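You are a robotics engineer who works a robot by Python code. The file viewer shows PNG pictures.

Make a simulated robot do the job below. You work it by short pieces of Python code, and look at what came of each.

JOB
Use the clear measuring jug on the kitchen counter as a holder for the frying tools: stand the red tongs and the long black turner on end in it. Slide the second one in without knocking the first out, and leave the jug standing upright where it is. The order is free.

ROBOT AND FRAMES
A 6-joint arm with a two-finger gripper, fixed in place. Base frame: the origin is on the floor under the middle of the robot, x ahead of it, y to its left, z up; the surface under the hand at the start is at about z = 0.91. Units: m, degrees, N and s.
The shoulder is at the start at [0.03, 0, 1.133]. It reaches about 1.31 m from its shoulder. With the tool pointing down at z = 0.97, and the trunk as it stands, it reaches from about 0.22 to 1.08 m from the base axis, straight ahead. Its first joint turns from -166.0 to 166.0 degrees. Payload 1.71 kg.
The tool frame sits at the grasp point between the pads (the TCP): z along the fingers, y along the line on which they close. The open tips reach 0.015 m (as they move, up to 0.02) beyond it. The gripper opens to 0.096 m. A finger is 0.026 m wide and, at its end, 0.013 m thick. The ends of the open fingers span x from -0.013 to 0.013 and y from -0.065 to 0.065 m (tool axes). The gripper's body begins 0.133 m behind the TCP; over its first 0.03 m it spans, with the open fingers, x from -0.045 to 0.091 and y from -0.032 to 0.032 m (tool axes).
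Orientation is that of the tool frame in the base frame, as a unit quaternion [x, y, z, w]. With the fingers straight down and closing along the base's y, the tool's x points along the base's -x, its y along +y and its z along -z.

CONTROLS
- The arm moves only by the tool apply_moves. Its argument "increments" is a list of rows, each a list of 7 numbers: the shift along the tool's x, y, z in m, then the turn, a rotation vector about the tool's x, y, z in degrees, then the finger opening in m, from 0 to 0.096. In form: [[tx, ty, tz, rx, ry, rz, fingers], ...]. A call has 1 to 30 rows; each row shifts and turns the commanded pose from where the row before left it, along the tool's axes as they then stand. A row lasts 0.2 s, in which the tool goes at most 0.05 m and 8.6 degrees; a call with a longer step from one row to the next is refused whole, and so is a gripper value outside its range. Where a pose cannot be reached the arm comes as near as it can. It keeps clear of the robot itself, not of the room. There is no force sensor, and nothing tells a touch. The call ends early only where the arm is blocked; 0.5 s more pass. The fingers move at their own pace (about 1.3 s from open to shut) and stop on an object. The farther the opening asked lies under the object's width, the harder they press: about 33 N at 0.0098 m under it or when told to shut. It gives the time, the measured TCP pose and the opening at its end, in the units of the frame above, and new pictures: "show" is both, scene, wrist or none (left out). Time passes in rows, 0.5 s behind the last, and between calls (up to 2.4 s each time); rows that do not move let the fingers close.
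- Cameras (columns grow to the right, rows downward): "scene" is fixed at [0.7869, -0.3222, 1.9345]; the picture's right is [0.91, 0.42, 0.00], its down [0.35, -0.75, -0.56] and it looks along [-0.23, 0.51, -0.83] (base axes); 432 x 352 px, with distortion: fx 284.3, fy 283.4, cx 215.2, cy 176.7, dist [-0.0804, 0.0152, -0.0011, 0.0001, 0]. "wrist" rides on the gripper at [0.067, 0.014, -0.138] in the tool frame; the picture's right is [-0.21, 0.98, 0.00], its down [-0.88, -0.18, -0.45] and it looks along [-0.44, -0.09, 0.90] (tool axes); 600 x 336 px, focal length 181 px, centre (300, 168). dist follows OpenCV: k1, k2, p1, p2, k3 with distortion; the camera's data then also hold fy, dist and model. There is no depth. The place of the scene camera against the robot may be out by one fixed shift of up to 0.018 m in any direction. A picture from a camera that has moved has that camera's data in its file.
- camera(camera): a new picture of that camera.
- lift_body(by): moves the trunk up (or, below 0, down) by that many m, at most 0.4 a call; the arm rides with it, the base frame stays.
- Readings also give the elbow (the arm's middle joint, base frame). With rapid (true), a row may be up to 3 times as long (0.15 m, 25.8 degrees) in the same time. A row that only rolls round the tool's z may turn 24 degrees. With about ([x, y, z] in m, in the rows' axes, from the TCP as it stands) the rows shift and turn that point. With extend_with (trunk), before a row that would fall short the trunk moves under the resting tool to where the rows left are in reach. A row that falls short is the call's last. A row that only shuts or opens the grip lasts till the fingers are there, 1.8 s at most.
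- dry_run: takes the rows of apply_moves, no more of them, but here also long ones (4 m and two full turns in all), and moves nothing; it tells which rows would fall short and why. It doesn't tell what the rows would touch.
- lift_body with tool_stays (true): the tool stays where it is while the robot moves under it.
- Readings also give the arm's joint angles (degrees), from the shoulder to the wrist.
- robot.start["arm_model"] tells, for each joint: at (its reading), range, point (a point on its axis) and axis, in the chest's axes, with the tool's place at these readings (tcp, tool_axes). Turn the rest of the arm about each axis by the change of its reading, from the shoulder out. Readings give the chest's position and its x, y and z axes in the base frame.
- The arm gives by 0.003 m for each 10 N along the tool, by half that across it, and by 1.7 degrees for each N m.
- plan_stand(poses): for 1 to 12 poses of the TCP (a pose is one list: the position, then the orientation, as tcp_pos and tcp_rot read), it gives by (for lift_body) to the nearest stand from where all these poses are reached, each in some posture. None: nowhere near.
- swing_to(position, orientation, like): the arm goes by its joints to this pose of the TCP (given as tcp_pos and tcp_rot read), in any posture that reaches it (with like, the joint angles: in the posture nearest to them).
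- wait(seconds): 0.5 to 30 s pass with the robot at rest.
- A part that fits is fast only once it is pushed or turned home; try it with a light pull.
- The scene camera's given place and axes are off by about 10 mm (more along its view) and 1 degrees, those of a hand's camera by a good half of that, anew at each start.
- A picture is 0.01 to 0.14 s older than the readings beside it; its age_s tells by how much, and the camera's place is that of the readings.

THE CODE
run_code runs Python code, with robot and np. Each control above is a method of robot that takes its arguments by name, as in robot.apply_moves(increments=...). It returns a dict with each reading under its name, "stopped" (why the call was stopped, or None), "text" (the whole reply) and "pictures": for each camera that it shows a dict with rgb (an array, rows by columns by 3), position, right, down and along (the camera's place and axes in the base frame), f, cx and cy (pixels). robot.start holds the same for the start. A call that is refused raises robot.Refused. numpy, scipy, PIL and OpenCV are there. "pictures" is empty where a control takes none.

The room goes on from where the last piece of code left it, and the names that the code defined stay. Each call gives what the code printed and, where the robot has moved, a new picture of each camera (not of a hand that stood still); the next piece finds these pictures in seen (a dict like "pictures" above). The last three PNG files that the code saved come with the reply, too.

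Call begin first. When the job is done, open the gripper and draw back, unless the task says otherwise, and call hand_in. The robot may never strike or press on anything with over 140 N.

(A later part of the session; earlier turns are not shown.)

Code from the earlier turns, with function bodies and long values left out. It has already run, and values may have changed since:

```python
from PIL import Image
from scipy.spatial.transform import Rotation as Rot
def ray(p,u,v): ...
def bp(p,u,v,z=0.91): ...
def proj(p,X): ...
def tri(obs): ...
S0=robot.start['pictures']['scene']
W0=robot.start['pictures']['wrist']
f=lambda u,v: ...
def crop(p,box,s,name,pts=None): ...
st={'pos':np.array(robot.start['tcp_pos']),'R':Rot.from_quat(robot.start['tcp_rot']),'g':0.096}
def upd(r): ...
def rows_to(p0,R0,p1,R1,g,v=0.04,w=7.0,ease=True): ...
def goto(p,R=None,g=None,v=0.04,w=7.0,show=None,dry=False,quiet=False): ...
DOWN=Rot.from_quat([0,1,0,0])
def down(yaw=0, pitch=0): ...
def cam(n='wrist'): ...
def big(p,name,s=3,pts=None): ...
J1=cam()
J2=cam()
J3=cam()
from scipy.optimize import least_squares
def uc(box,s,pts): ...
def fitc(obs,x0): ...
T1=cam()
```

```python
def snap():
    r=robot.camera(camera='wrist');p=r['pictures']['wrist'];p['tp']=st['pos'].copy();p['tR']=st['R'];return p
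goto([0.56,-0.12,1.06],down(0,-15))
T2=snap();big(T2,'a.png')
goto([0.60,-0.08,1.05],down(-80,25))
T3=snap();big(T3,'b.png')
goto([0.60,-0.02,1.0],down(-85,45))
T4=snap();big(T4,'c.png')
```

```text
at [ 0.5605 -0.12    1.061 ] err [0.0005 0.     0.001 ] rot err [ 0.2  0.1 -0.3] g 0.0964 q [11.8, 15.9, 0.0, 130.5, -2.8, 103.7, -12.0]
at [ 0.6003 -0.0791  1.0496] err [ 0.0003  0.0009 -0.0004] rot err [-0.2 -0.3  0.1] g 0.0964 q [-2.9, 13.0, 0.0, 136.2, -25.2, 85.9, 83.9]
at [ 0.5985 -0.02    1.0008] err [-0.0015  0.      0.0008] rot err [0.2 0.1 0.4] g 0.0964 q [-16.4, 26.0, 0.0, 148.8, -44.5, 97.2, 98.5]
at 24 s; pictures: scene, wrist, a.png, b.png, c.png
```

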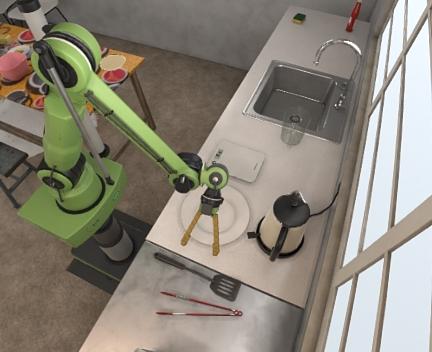

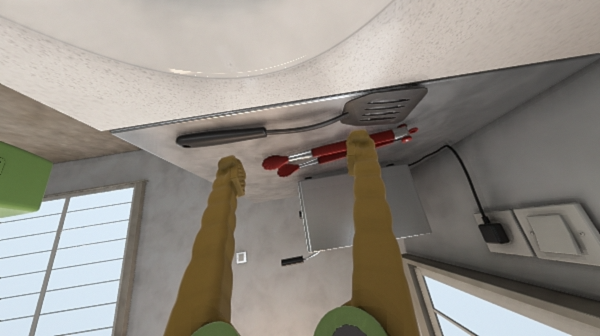

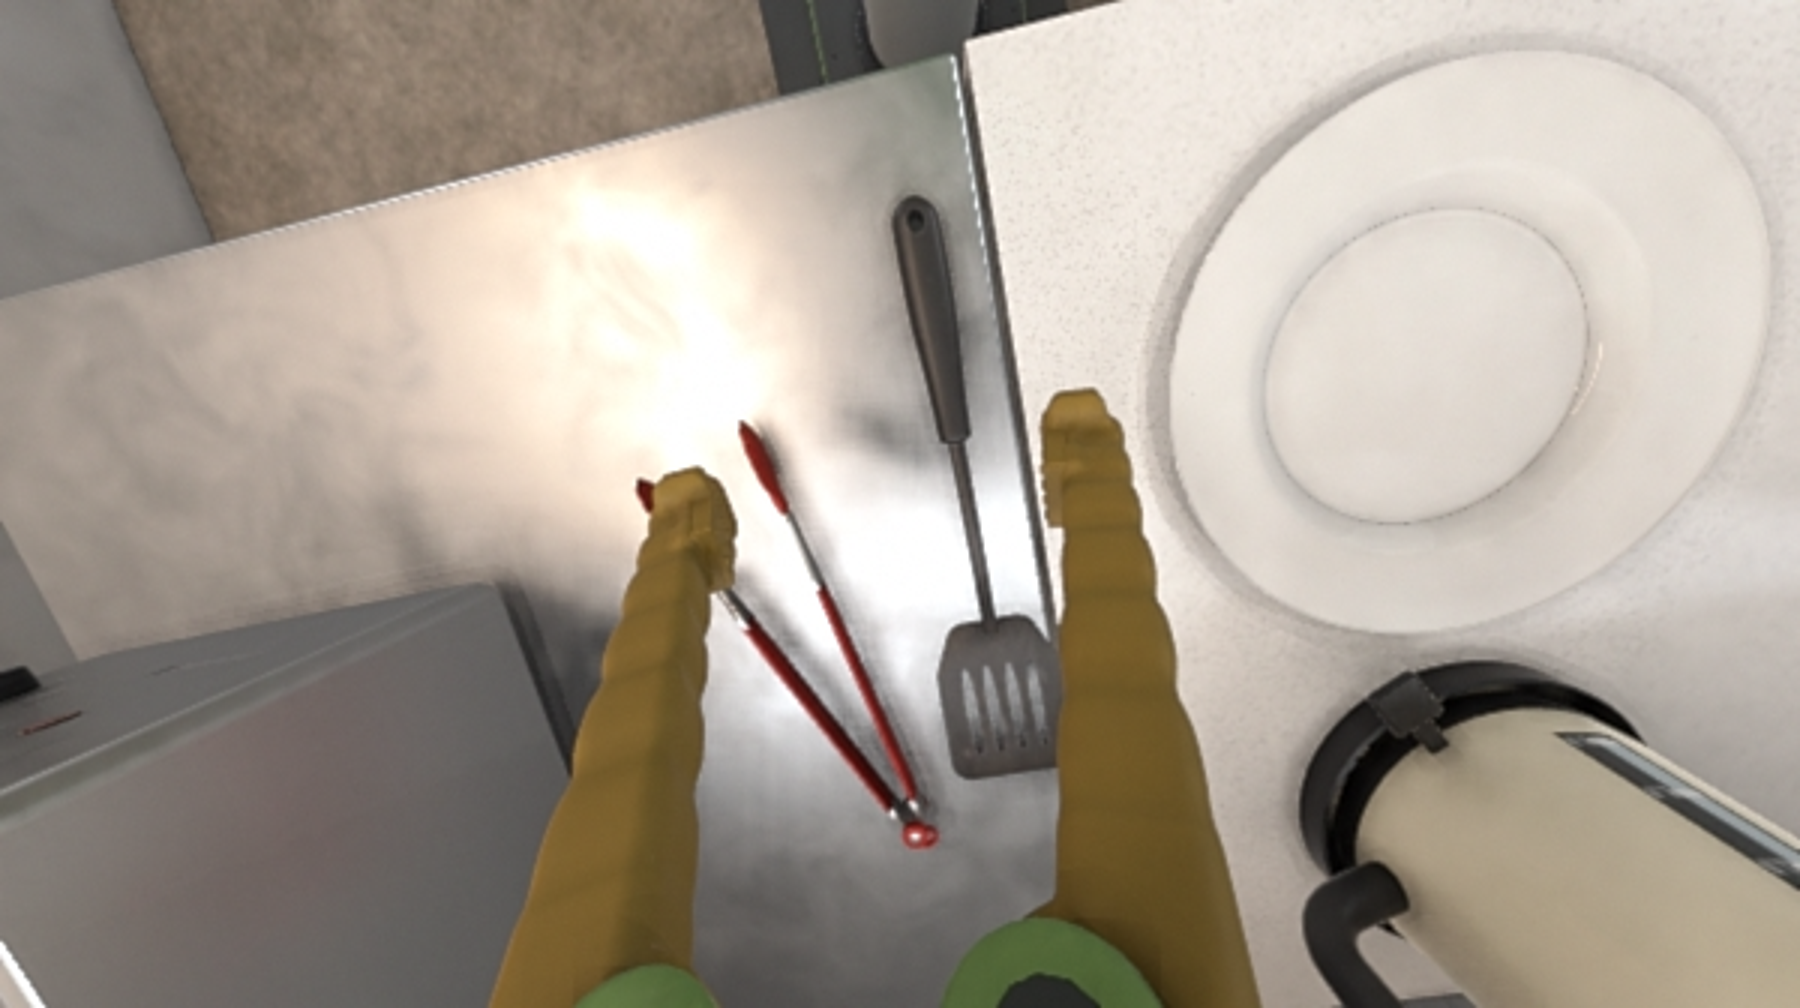

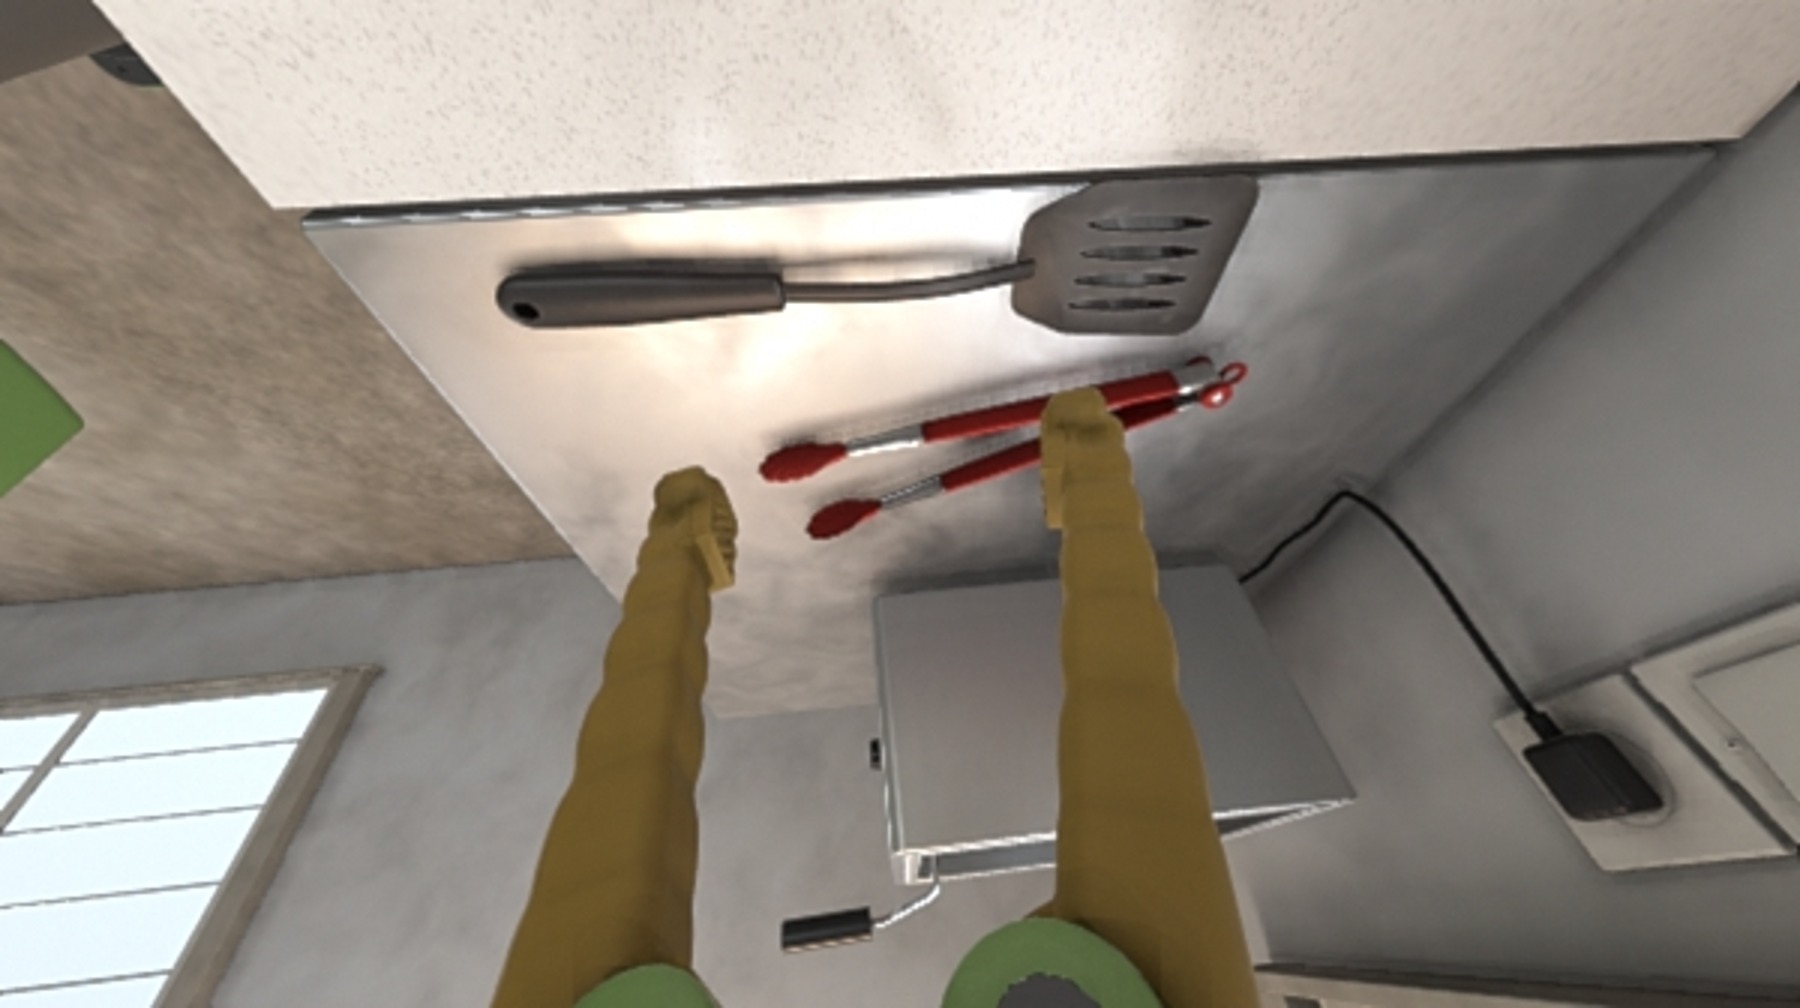

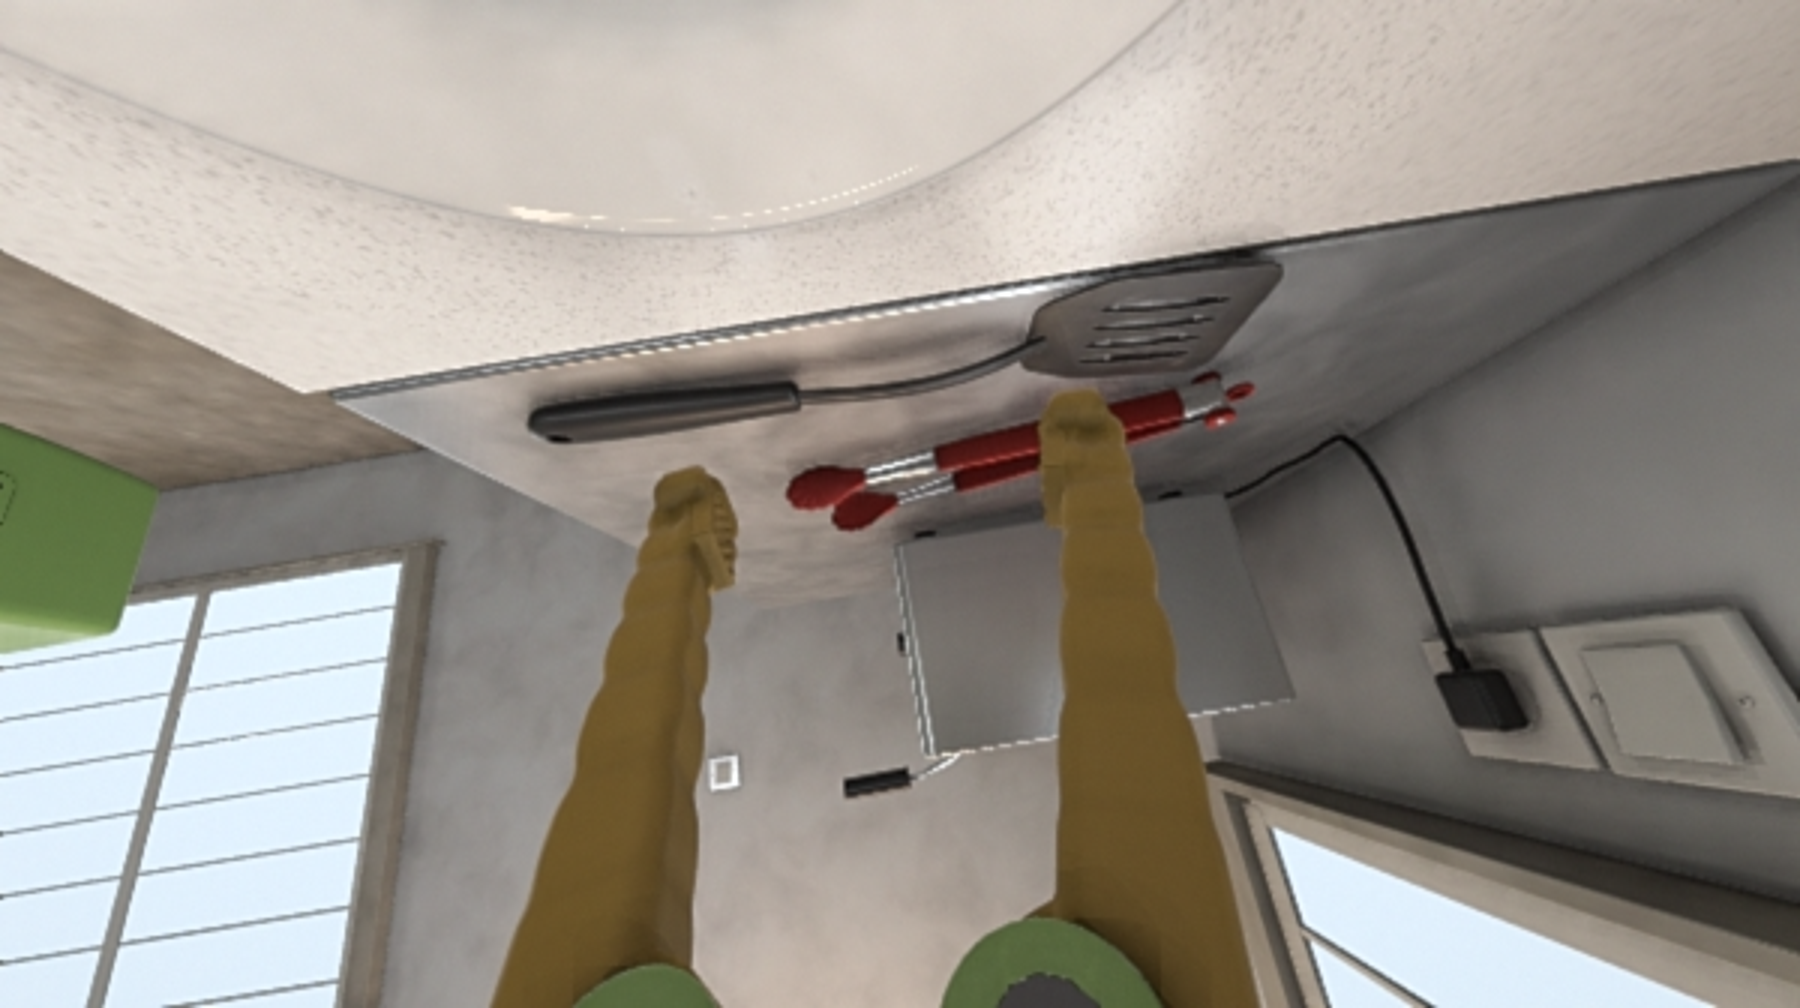

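```python
F=lambda u,v:((u+.5)/3-.5,(v+.5)/3-.5)
P={
'ccorner':[(W0,534,165),(T2,965,42),(T3,274,209),(T4,304,392)],
'scorner':[(T2,953,55),(T3,304,226),(T4,333,400)],
'hole':[(W0,524,266),(T2,915,217),(T3,524,311),(T4,559,438)],
'hfront':[(T1,1007,233),(T2,956,442),(T3,785,292),(T4,800,396),(J1,90,438),(W0,582,390)],
'neck':[(T2,991,627),(T3,1032,267),(T4,1043,341),(T1,1030,449),(J1,200,541)],
'tip1':[(T1,755,206),(T2,741,422),(T3,760,470),(T4,787,493),(W0,459,380)],
'tip2':[(T1,637,285),(T2,638,481),(T3,808,526),(T4,832,517),(W0,411,412)],
'ball':[(T1,949,648),(T2,916,835),(T3,1215,395),(T4,1220,417),(W0,610,589),(J1,198,652)],
'ring':[(T3,1234,373),(T4,1241,390),(J1,226,653)],
'btn':[(W0,1037,172),(J1,516,194)],
'drain':[(W0,1516,294),(J1,1235,319),(J2,600+1312/2,60+245/2),(J3,1341,108)],
'grip1':[(T1,852,408),(T2,822,592),(T3,922,433),(T4,936,459),(W0,529,466)],
'grip2':[(T1,776,455),(T2,748,628),(T3,943,483),(T4,954,482),(W0,496,485)],
'jbase':[(J1,976,449),(J2,600+633/2,60+495/2),(J3,600+649/2,120+594/2),(W0,1341,401)],
'plug':[(T3,1346,494),(T4,1339,438),(T1,826,820),(W0,582,703)],
}
def corr(p,x):
    Rm=np.stack([p['right'],p['down'],p['along']],1);q=dict(p)
    q['position']=p['position']+Rm@x[:3];R2=Rm@Rot.from_rotvec(x[3:6]).as_matrix()
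    q['right'],q['down'],q['along']=R2.T;return q
def res(x):
    out=[]
    for k,o in P.items():
        ob=[(corr(p,x),*F(u,v)) for p,u,v in o];X,_=tri(ob)
        out+=[proj(p,X)[0]-[u,v] for p,u,v in ob]
    return np.r_[np.concatenate(out),x[:3]/0.005*.4,x[3:]/0.01*.4]
r=least_squares(res,np.zeros(6),loss='soft_l1',f_scale=.5,x_scale=.01);XC=r.x
print(XC[:3],np.degrees(XC[3:]),np.std(res(np.zeros(6))),np.std(r.fun))
print('sd',np.sqrt(np.diag(np.linalg.inv(r.jac.T@r.jac)))*np.std(r.fun))
Q={}
for k,o in P.items():
    Q[k],e=tri([(corr(p,XC),*F(u,v)) for p,u,v in o]);print(k,Q[k],e)
```

```text
[0.0035 0.0053 0.0004] [-0.0013  0.5068  0.1062] 1.7084672534892145 0.6094395234485368
sd [0.0008 0.0012 0.0014 0.0028 0.0014 0.0014]
ccorner [ 0.3787 -0.0519  0.9083] [[-1.2, 0.5], [0.4, -0.6], [0.1, -0.7], [-1.8, -1.6]]
scorner [ 0.3847 -0.0592  0.9104] [[0.2, 0.2], [0.1, 0.7], [-0.3, -0.4]]
hole [ 0.4535 -0.0918  0.922 ] [[-0.6, 1.2], [-0.2, -0.5], [-0.4, -0.5], [-2.0, -1.2]]
hfront [ 0.5663 -0.0919  0.9213] [[1.0, 0.5], [-0.0, -0.0], [0.4, 0.5], [-0.1, -0.5], [0.5, -0.1], [-0.7, -0.2]]
neck [ 0.6785 -0.0913  0.9128] [[-0.2, 0.5], [-0.7, 0.4], [-1.0, -0.4], [0.6, 1.0], [0.2, -0.1]]
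tip1 [ 0.5326 -0.2021  0.9232] [[0.3, 0.9], [-0.3, -0.5], [0.3, 0.1], [-0.2, 0.2], [0.1, -0.2]]
tip2 [ 0.552  -0.268   0.9207] [[0.4, 0.6], [-0.3, -0.7], [0.3, 1.1], [0.2, -0.2], [0.6, -0.4]]
ball [ 0.7883 -0.1579  0.936 ] [[0.8, 0.0], [-0.4, -0.4], [0.4, 0.4], [-0.1, -0.1], [-0.5, -0.2], [0.6, 0.2]]
ring [ 0.801  -0.1518  0.9246] [[-0.1, -0.2], [-0.2, 0.0], [-0.0, 0.2]]
btn [0.4733 0.3735 0.9313] [[0.0, -0.0], [0.0, 0.0]]
drain [0.7179 0.9953 0.7397] [[-0.9, -0.4], [0.9, 0.6], [-0.3, -0.6], [-0.1, 0.9]]
grip1 [ 0.6306 -0.181   0.9246] [[1.0, 0.4], [-0.7, -2.0], [1.1, 0.3], [0.6, -0.1], [-0.3, -0.1]]
grip2 [ 0.645  -0.2279  0.9237] [[0.4, -1.1], [-0.3, -1.6], [0.7, 0.4], [1.0, -0.1], [-0.2, 0.3]]
jbase [0.7432 0.6721 0.9091] [[0.7, 0.1], [0.1, -0.0], [-0.9, 0.2], [-0.1, -0.1]]
plug [ 0.9661 -0.2915  0.9137] [[-0.1, 0.4], [1.4, -0.2], [-0.4, 0.3], [0.0, -0.6]]
at 24 s; pictures: none, as the robot has not moved
```

```python
C=lambda p:corr(p,XC)
J1c,J2c,J3c,T1c,T2c,T3c,T4c,W0c=[C(p) for p in (J1,J2,J3,T1,T2,T3,T4,W0)]
print(fitc([(J2c,uc((200,20),6,[(632,372),(518,495),(750,495),(632,620),(550,408),(715,405),(550,582),(715,585)])),(J3c,uc((200,40),6,[(670,514),(524,610),(774,580),(630,677),(570,545),(740,530),(560,663)])),(J1c,uc((0,0),3,[(975,408),(931,450),(1021,447),(975,491)]))],[.735,.665,.915,.04]))
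print(fitc([(J2c,uc((200,20),6,[(640,293),(405,560),(640,812),(470,385),(470,725),(540,790),(760,778),(540,322),(730,305)])),(J3c,uc((200,40),6,[(600,1020),(700,990),(530,1052),(600,1108),(700,1105),(520,1095)])),(J1c,uc((0,0),3,[(990,594),(940,572)]))],[.735,.665,1.07,.055]))
print('outer base',[np.linalg.norm(bp(J2c,u,v,.913)[:2]-[.7432,.672]) for u,v in uc((200,20),6,[(632,346),(493,495),(773,495),(632,643)])])
print('spout',bp(J2c,*uc((200,20),6,[(962,490)])[0],1.052),'handle',bp(J2c,*uc((200,20),6,[(285,680)])[0],1.045))
def bpy(p,u,v,y):
    o,d=ray(p,u,v);return o+d*(y-o[1])/d[1]
for u,v in [(530,422),(800,396),(850,393),(900,388),(950,378),(1000,359),(1043,341)]: print('T4',bpy(T4c,*F(u,v),-.0916))
for u,v in [(497,296),(785,292),(850,292),(900,290),(950,284),(1000,274)]: print('T3',bpy(T3c,*F(u,v),-.0916))
print('head',[bp(T3c,*F(u,v),.914) for u,v in [(1258,180),(1190,333),(1100,181),(1060,331)]])
print('handle w',[bp(T2c,*F(u,v),.92) for u,v in [(893,240),(941,232),(941,438),(969,435),(965,530),(977,528)]])
crop(T3,(240,100,430,190),9,'a.png');crop(T4,(160,70,440,190),6,'b.png');crop(T2,(230,50,370,290),6,'c.png')
# finger check in tool frame
tp,tR=T2['tp'],T2['tR']
for u,v in [(693,467),(1075,390)]:
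    o,d=ray(T2c,*F(u,v));o=tR.inv().apply(o-tp);d=tR.inv().apply(d);print(o,o+d*(0.015-o[2])/d[2])
```

```text
(array([0.7447, 0.6719, 0.9112, 0.0404]), array([-0.1, -0.1, -0.3,  0.8,  0.6, -0.1,  0.3,  0.7, -0. , -2.3,  0.6,
       -0.1, -1.9,  0.3, -1.3,  1.1,  3.3, -1.3, -0.4]))
(array([0.7456, 0.6726, 1.0541, 0.0568]), array([ 0.9,  1.2,  1. ,  0.8,  0.2,  2.3, -1.5,  1.4,  0.1, -2.6,  0.3,
       -2.1, -2.5, -0.2, -0.8, -0.1,  1.5]))
outer base [np.float64(0.046485600878681504), np.float64(0.04857337414299292), np.float64(0.04797328617021035), np.float64(0.050582252450361374)]
spout [0.7408 0.7425 1.052 ] handle [0.7526 0.5779 1.045 ]
T4 [ 0.4425 -0.0916  0.9138]
T4 [ 0.5664 -0.0916  0.9222]
T4 [ 0.589  -0.0916  0.9247]
T4 [ 0.6116 -0.0916  0.9261]
T4 [ 0.6346 -0.0916  0.925 ]
T4 [ 0.6586 -0.0916  0.9193]
T4 [ 0.6799 -0.0916  0.9134]
T3 [ 0.4386 -0.0916  0.9098]
T3 [ 0.5658 -0.0916  0.9206]
T3 [ 0.5945 -0.0916  0.9238]
T3 [ 0.6167 -0.0916  0.9246]
T3 [ 0.6396 -0.0916  0.9221]
T3 [ 0.6638 -0.0916  0.916 ]
head [array([ 0.7707, -0.0574,  0.914 ]), array([ 0.7723, -0.1319,  0.914 ]), array([ 0.7011, -0.0547,  0.914 ]), array([ 0.7002, -0.1255,  0.914 ])]
handle w [array([ 0.4616, -0.1044,  0.92  ]), array([ 0.463 , -0.0804,  0.92  ]), array([ 0.5629, -0.0992,  0.92  ]), array([ 0.5642, -0.0843,  0.92  ]), array([ 0.6151, -0.0956,  0.92  ]), array([ 0.6152, -0.0889,  0.92  ])]
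[ 0.0618  0.0175 -0.1394] [ 0.0115 -0.0569  0.015 ]
[ 0.0618  0.0175 -0.1394] [0.0118 0.0593 0.015 ]
at 24 s; pictures: a.png, b.png, c.png
```

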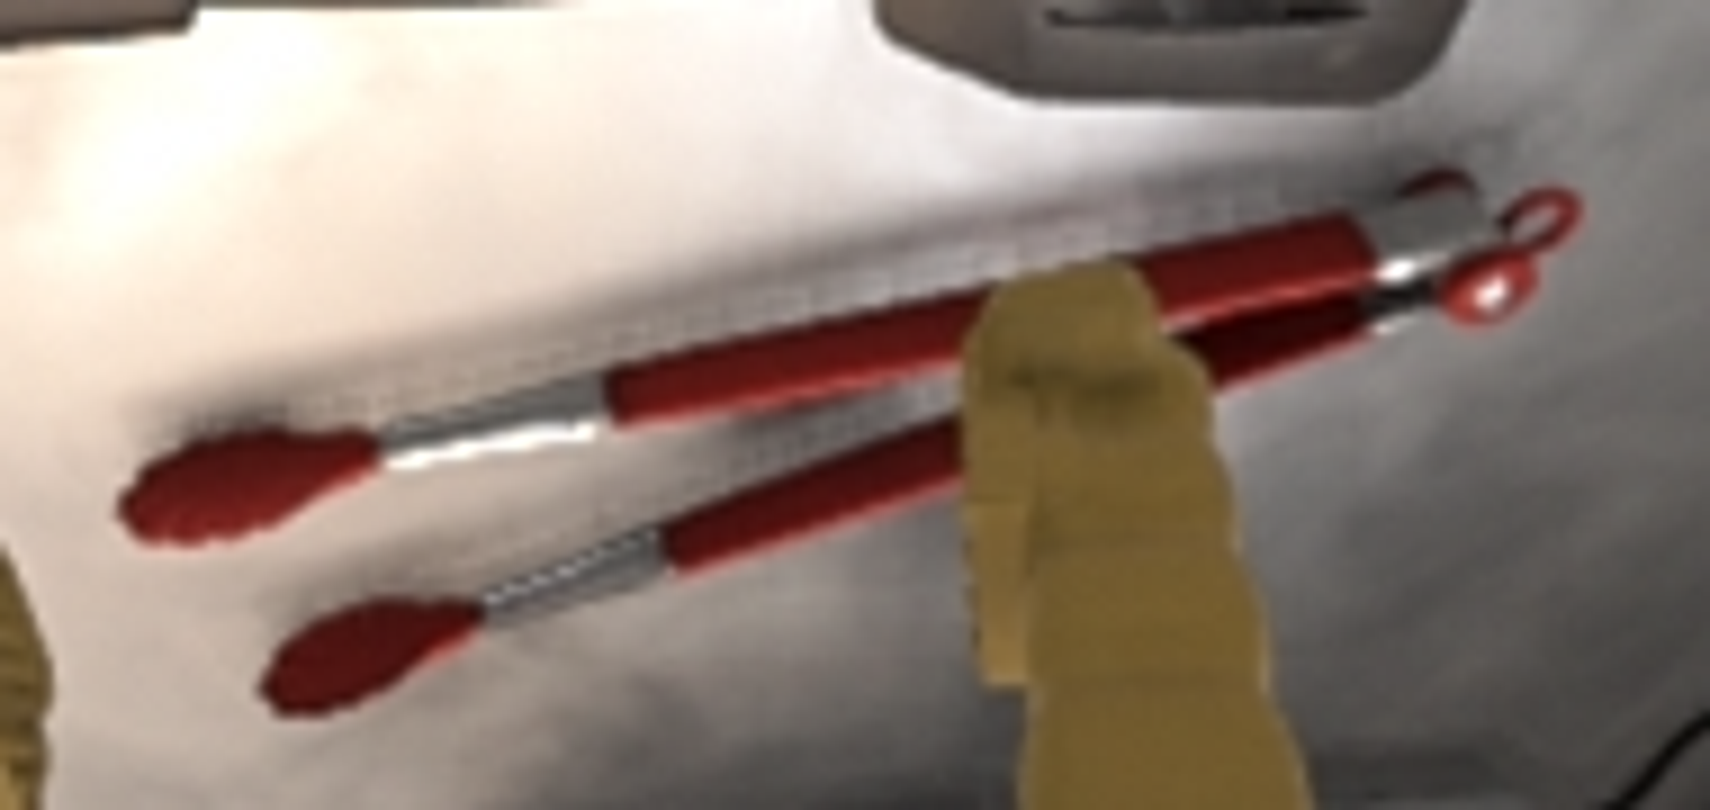

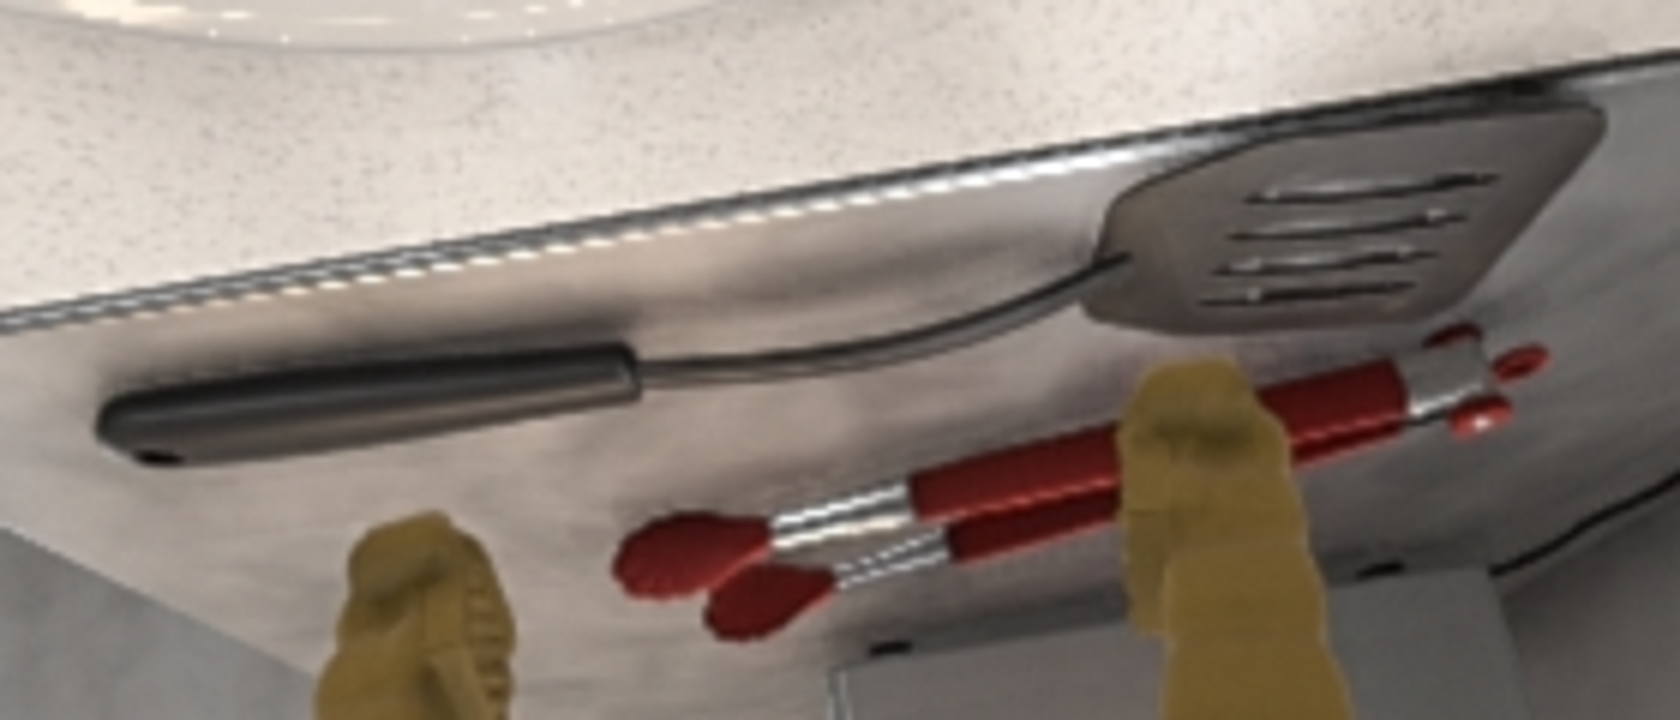

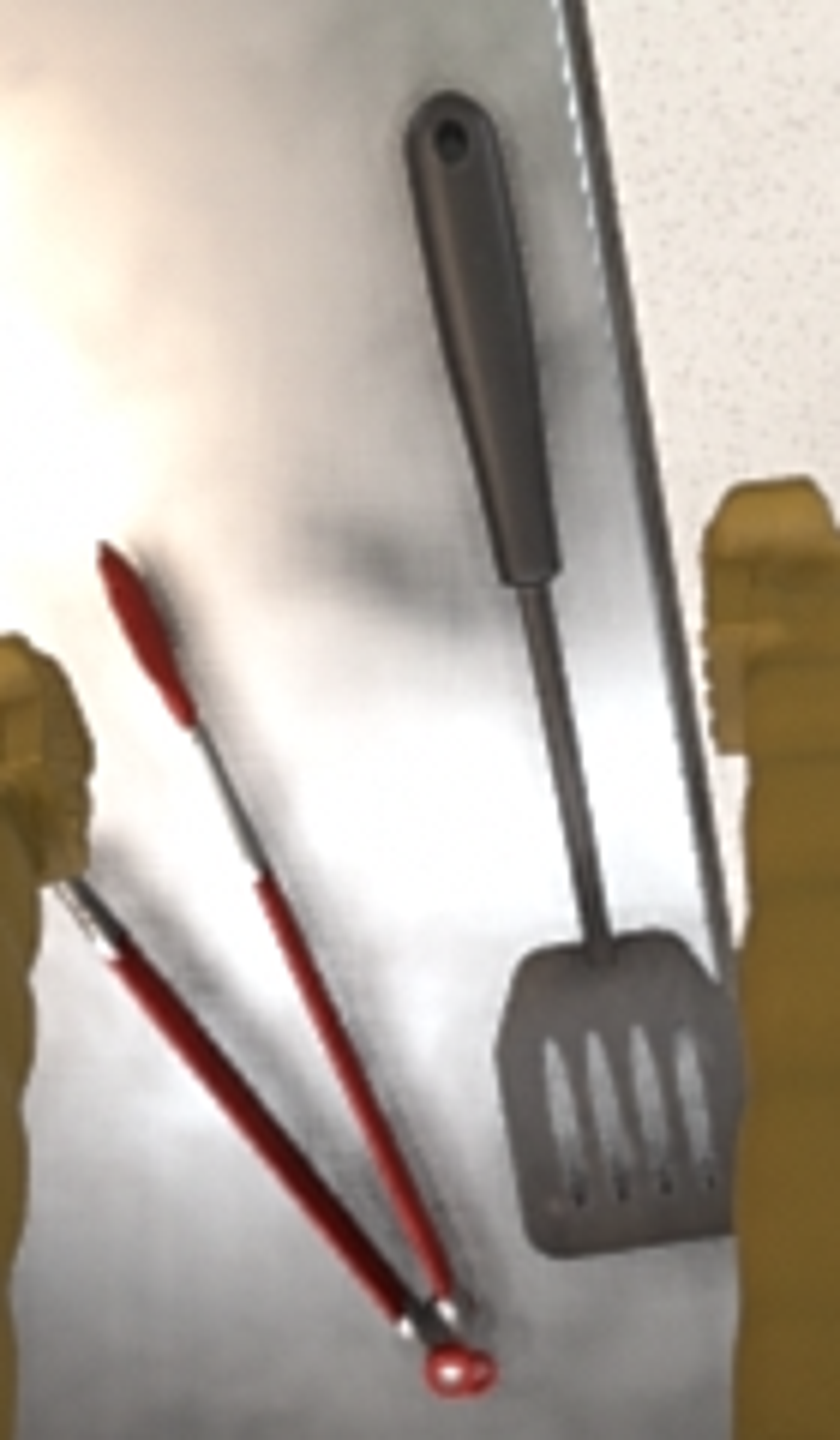

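```python
JC=np.array([0.745,0.672])
tipm=(Q['tip1']+Q['tip2'])/2;hinge=Q['ball'].copy()
ax=(hinge-tipm)[:2];Lh=np.linalg.norm(ax);ax/=Lh;hd=np.degrees(np.arctan2(ax[1],ax[0]))
G=np.r_[tipm[:2]+ax*0.19,0.933];print(Lh,hd,G)
print(robot.plan_stand(poses=[list(G)+list(down(hd,-15).as_quat()),[.745,.672,1.3]+list(down(0,75).as_quat()),[.80,.672,1.09]+list(down(0,58).as_quat()),[.69,.672,1.09]+list(down(0,92).as_quat()),[.745,.672,1.3]+list(down(0,70).as_quat())])['text'])
goto([0.60,-0.05,1.08],down(-60,20))
goto([G[0],G[1],1.06],down(hd,-15),g=0.054)
goto([G[0],G[1],0.975],down(hd,-15),v=0.025)
A1=C(snap());crop(A1,(150,20,450,300),5,'a.png',pts=[Q['tip1'],Q['tip2'],Q['ball'],Q['grip1'],Q['grip2'],np.r_[G[:2],.924],st['pos']])
```

```text
0.2578819793388226 17.414536088286336 [ 0.7236 -0.1782  0.933 ]
by: 0.0
at [ 0.6014 -0.0491  1.0792] err [ 0.0014  0.0009 -0.0008] rot err [-0.1 -0.2 -0.4] g 0.0964 q [-2.9, 7.0, 0.0, 131.2, -18.2, 80.1, 65.0]
at [ 0.7238 -0.1783  1.0589] err [ 0.0002 -0.0001 -0.0011] rot err [-0.2  0.2  0.4] g 0.0537 q [12.0, 31.6, 0.0, 121.9, -7.6, 102.3, -30.6]
at [ 0.7216 -0.179   0.976 ] err [-0.002  -0.0008  0.001 ] rot err [-0.1 -0.  -0.2] g 0.0537 q [12.2, 37.0, 0.0, 130.5, -7.3, 102.0, -30.2]
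at 31 s; pictures: scene, wrist, a.png
```

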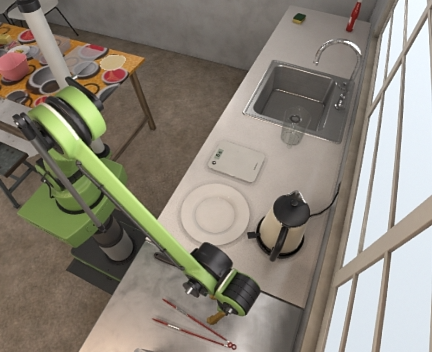

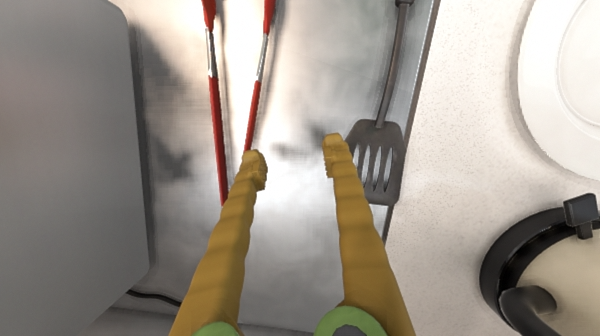

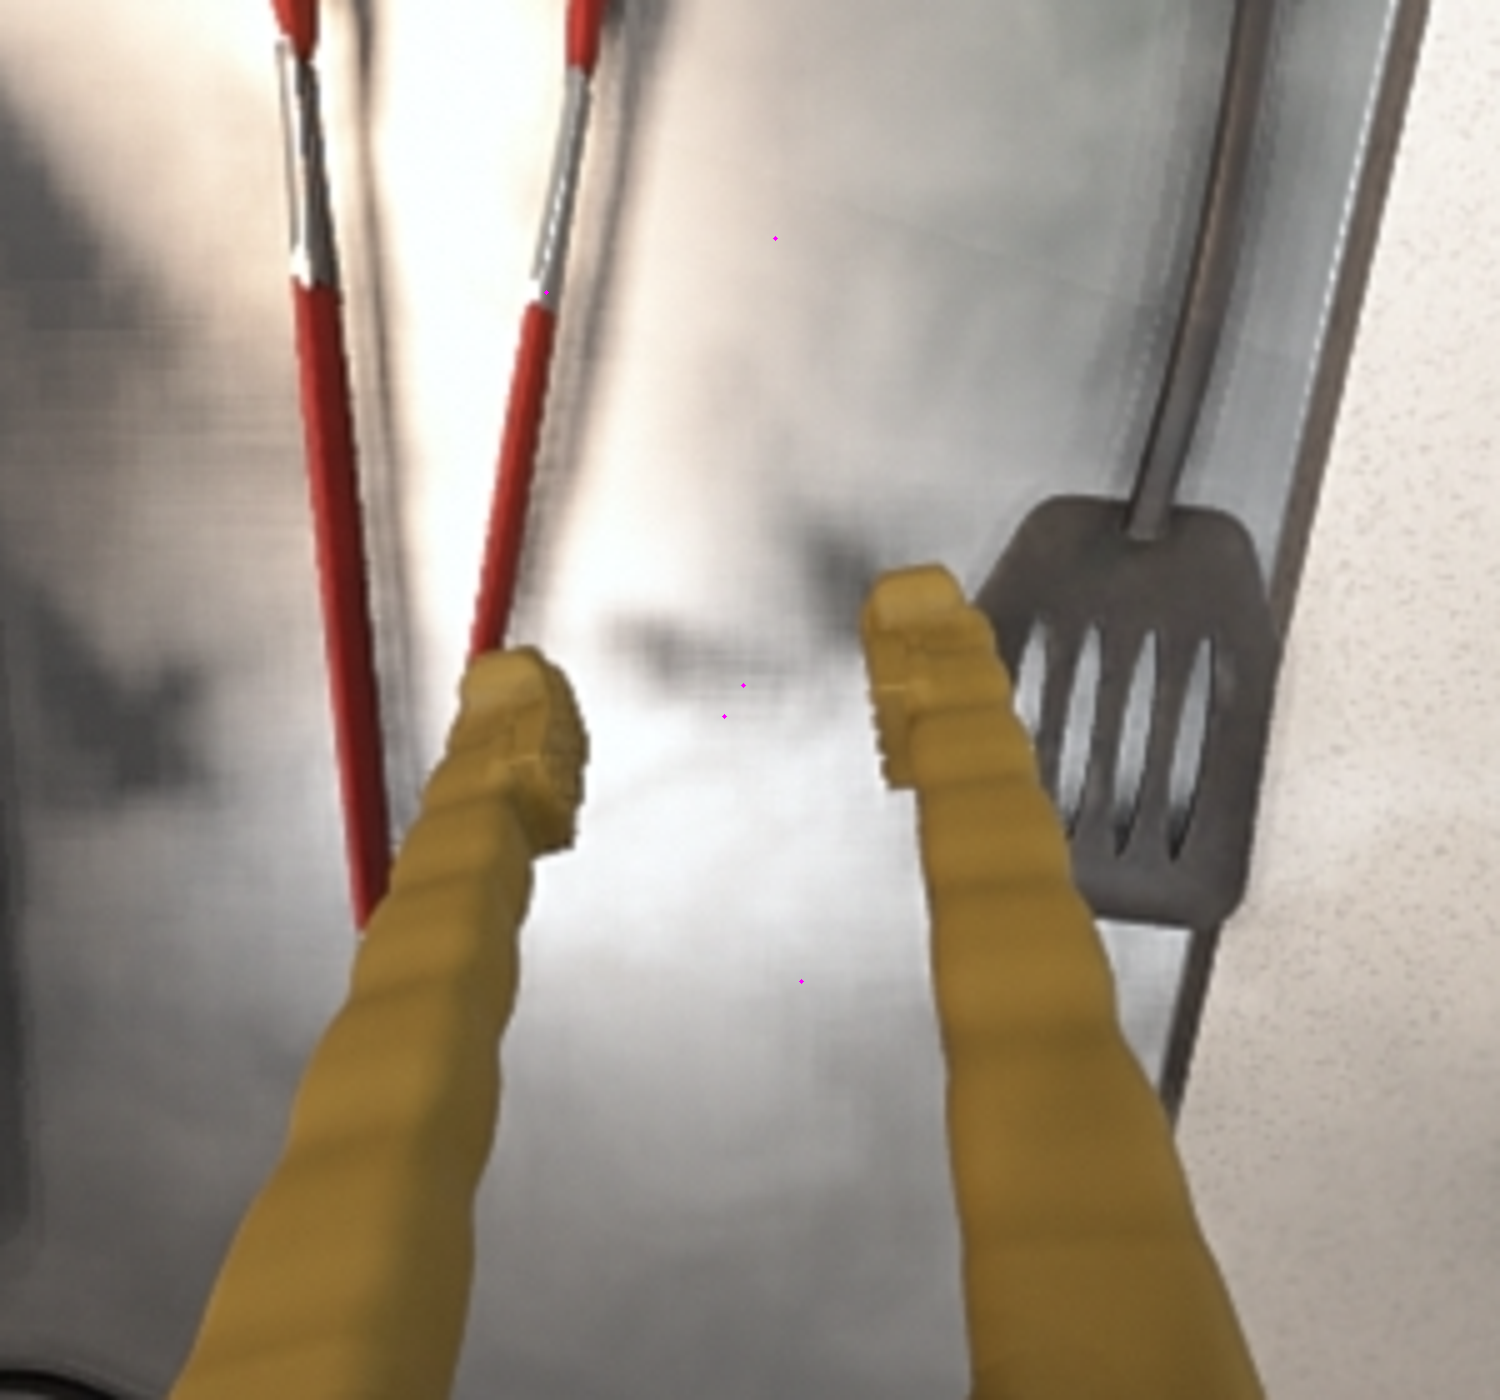

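```python
Sa=seen['scene']
goto([0.70,-0.20,1.05],down(0,-10),g=0.096)
B1=C(snap());big(B1,'a.png')
goto([0.62,-0.16,1.06],down(0,0))
B2=C(snap());big(B2,'b.png')
Sb=cam('scene')
d=np.abs(Sb['rgb'].astype(int)-S0['rgb'].astype(int)).max(2)
Image.fromarray(np.hstack([Sb['rgb'],np.repeat(np.clip(d*4,0,255).astype(np.uint8)[...,None],3,2)])).resize((432*4,352*2)).save('c.png')
```

```text
at [ 0.7008 -0.1988  1.0485] err [ 0.0008  0.0012 -0.0015] rot err [ 0.5 -0.   0.3] g 0.096 q [16.2, 29.0, 0.0, 124.3, -2.2, 98.8, -16.5]
at [ 0.6222 -0.1603  1.0613] err [ 0.0022 -0.0003  0.0013] rot err [-0.3  0.1 -0.3] g 0.096 q [15.5, 15.7, 0.0, 129.1, -0.1, 89.1, -15.2]
at 34 s; pictures: scene, wrist, a.png, b.png, c.png
```

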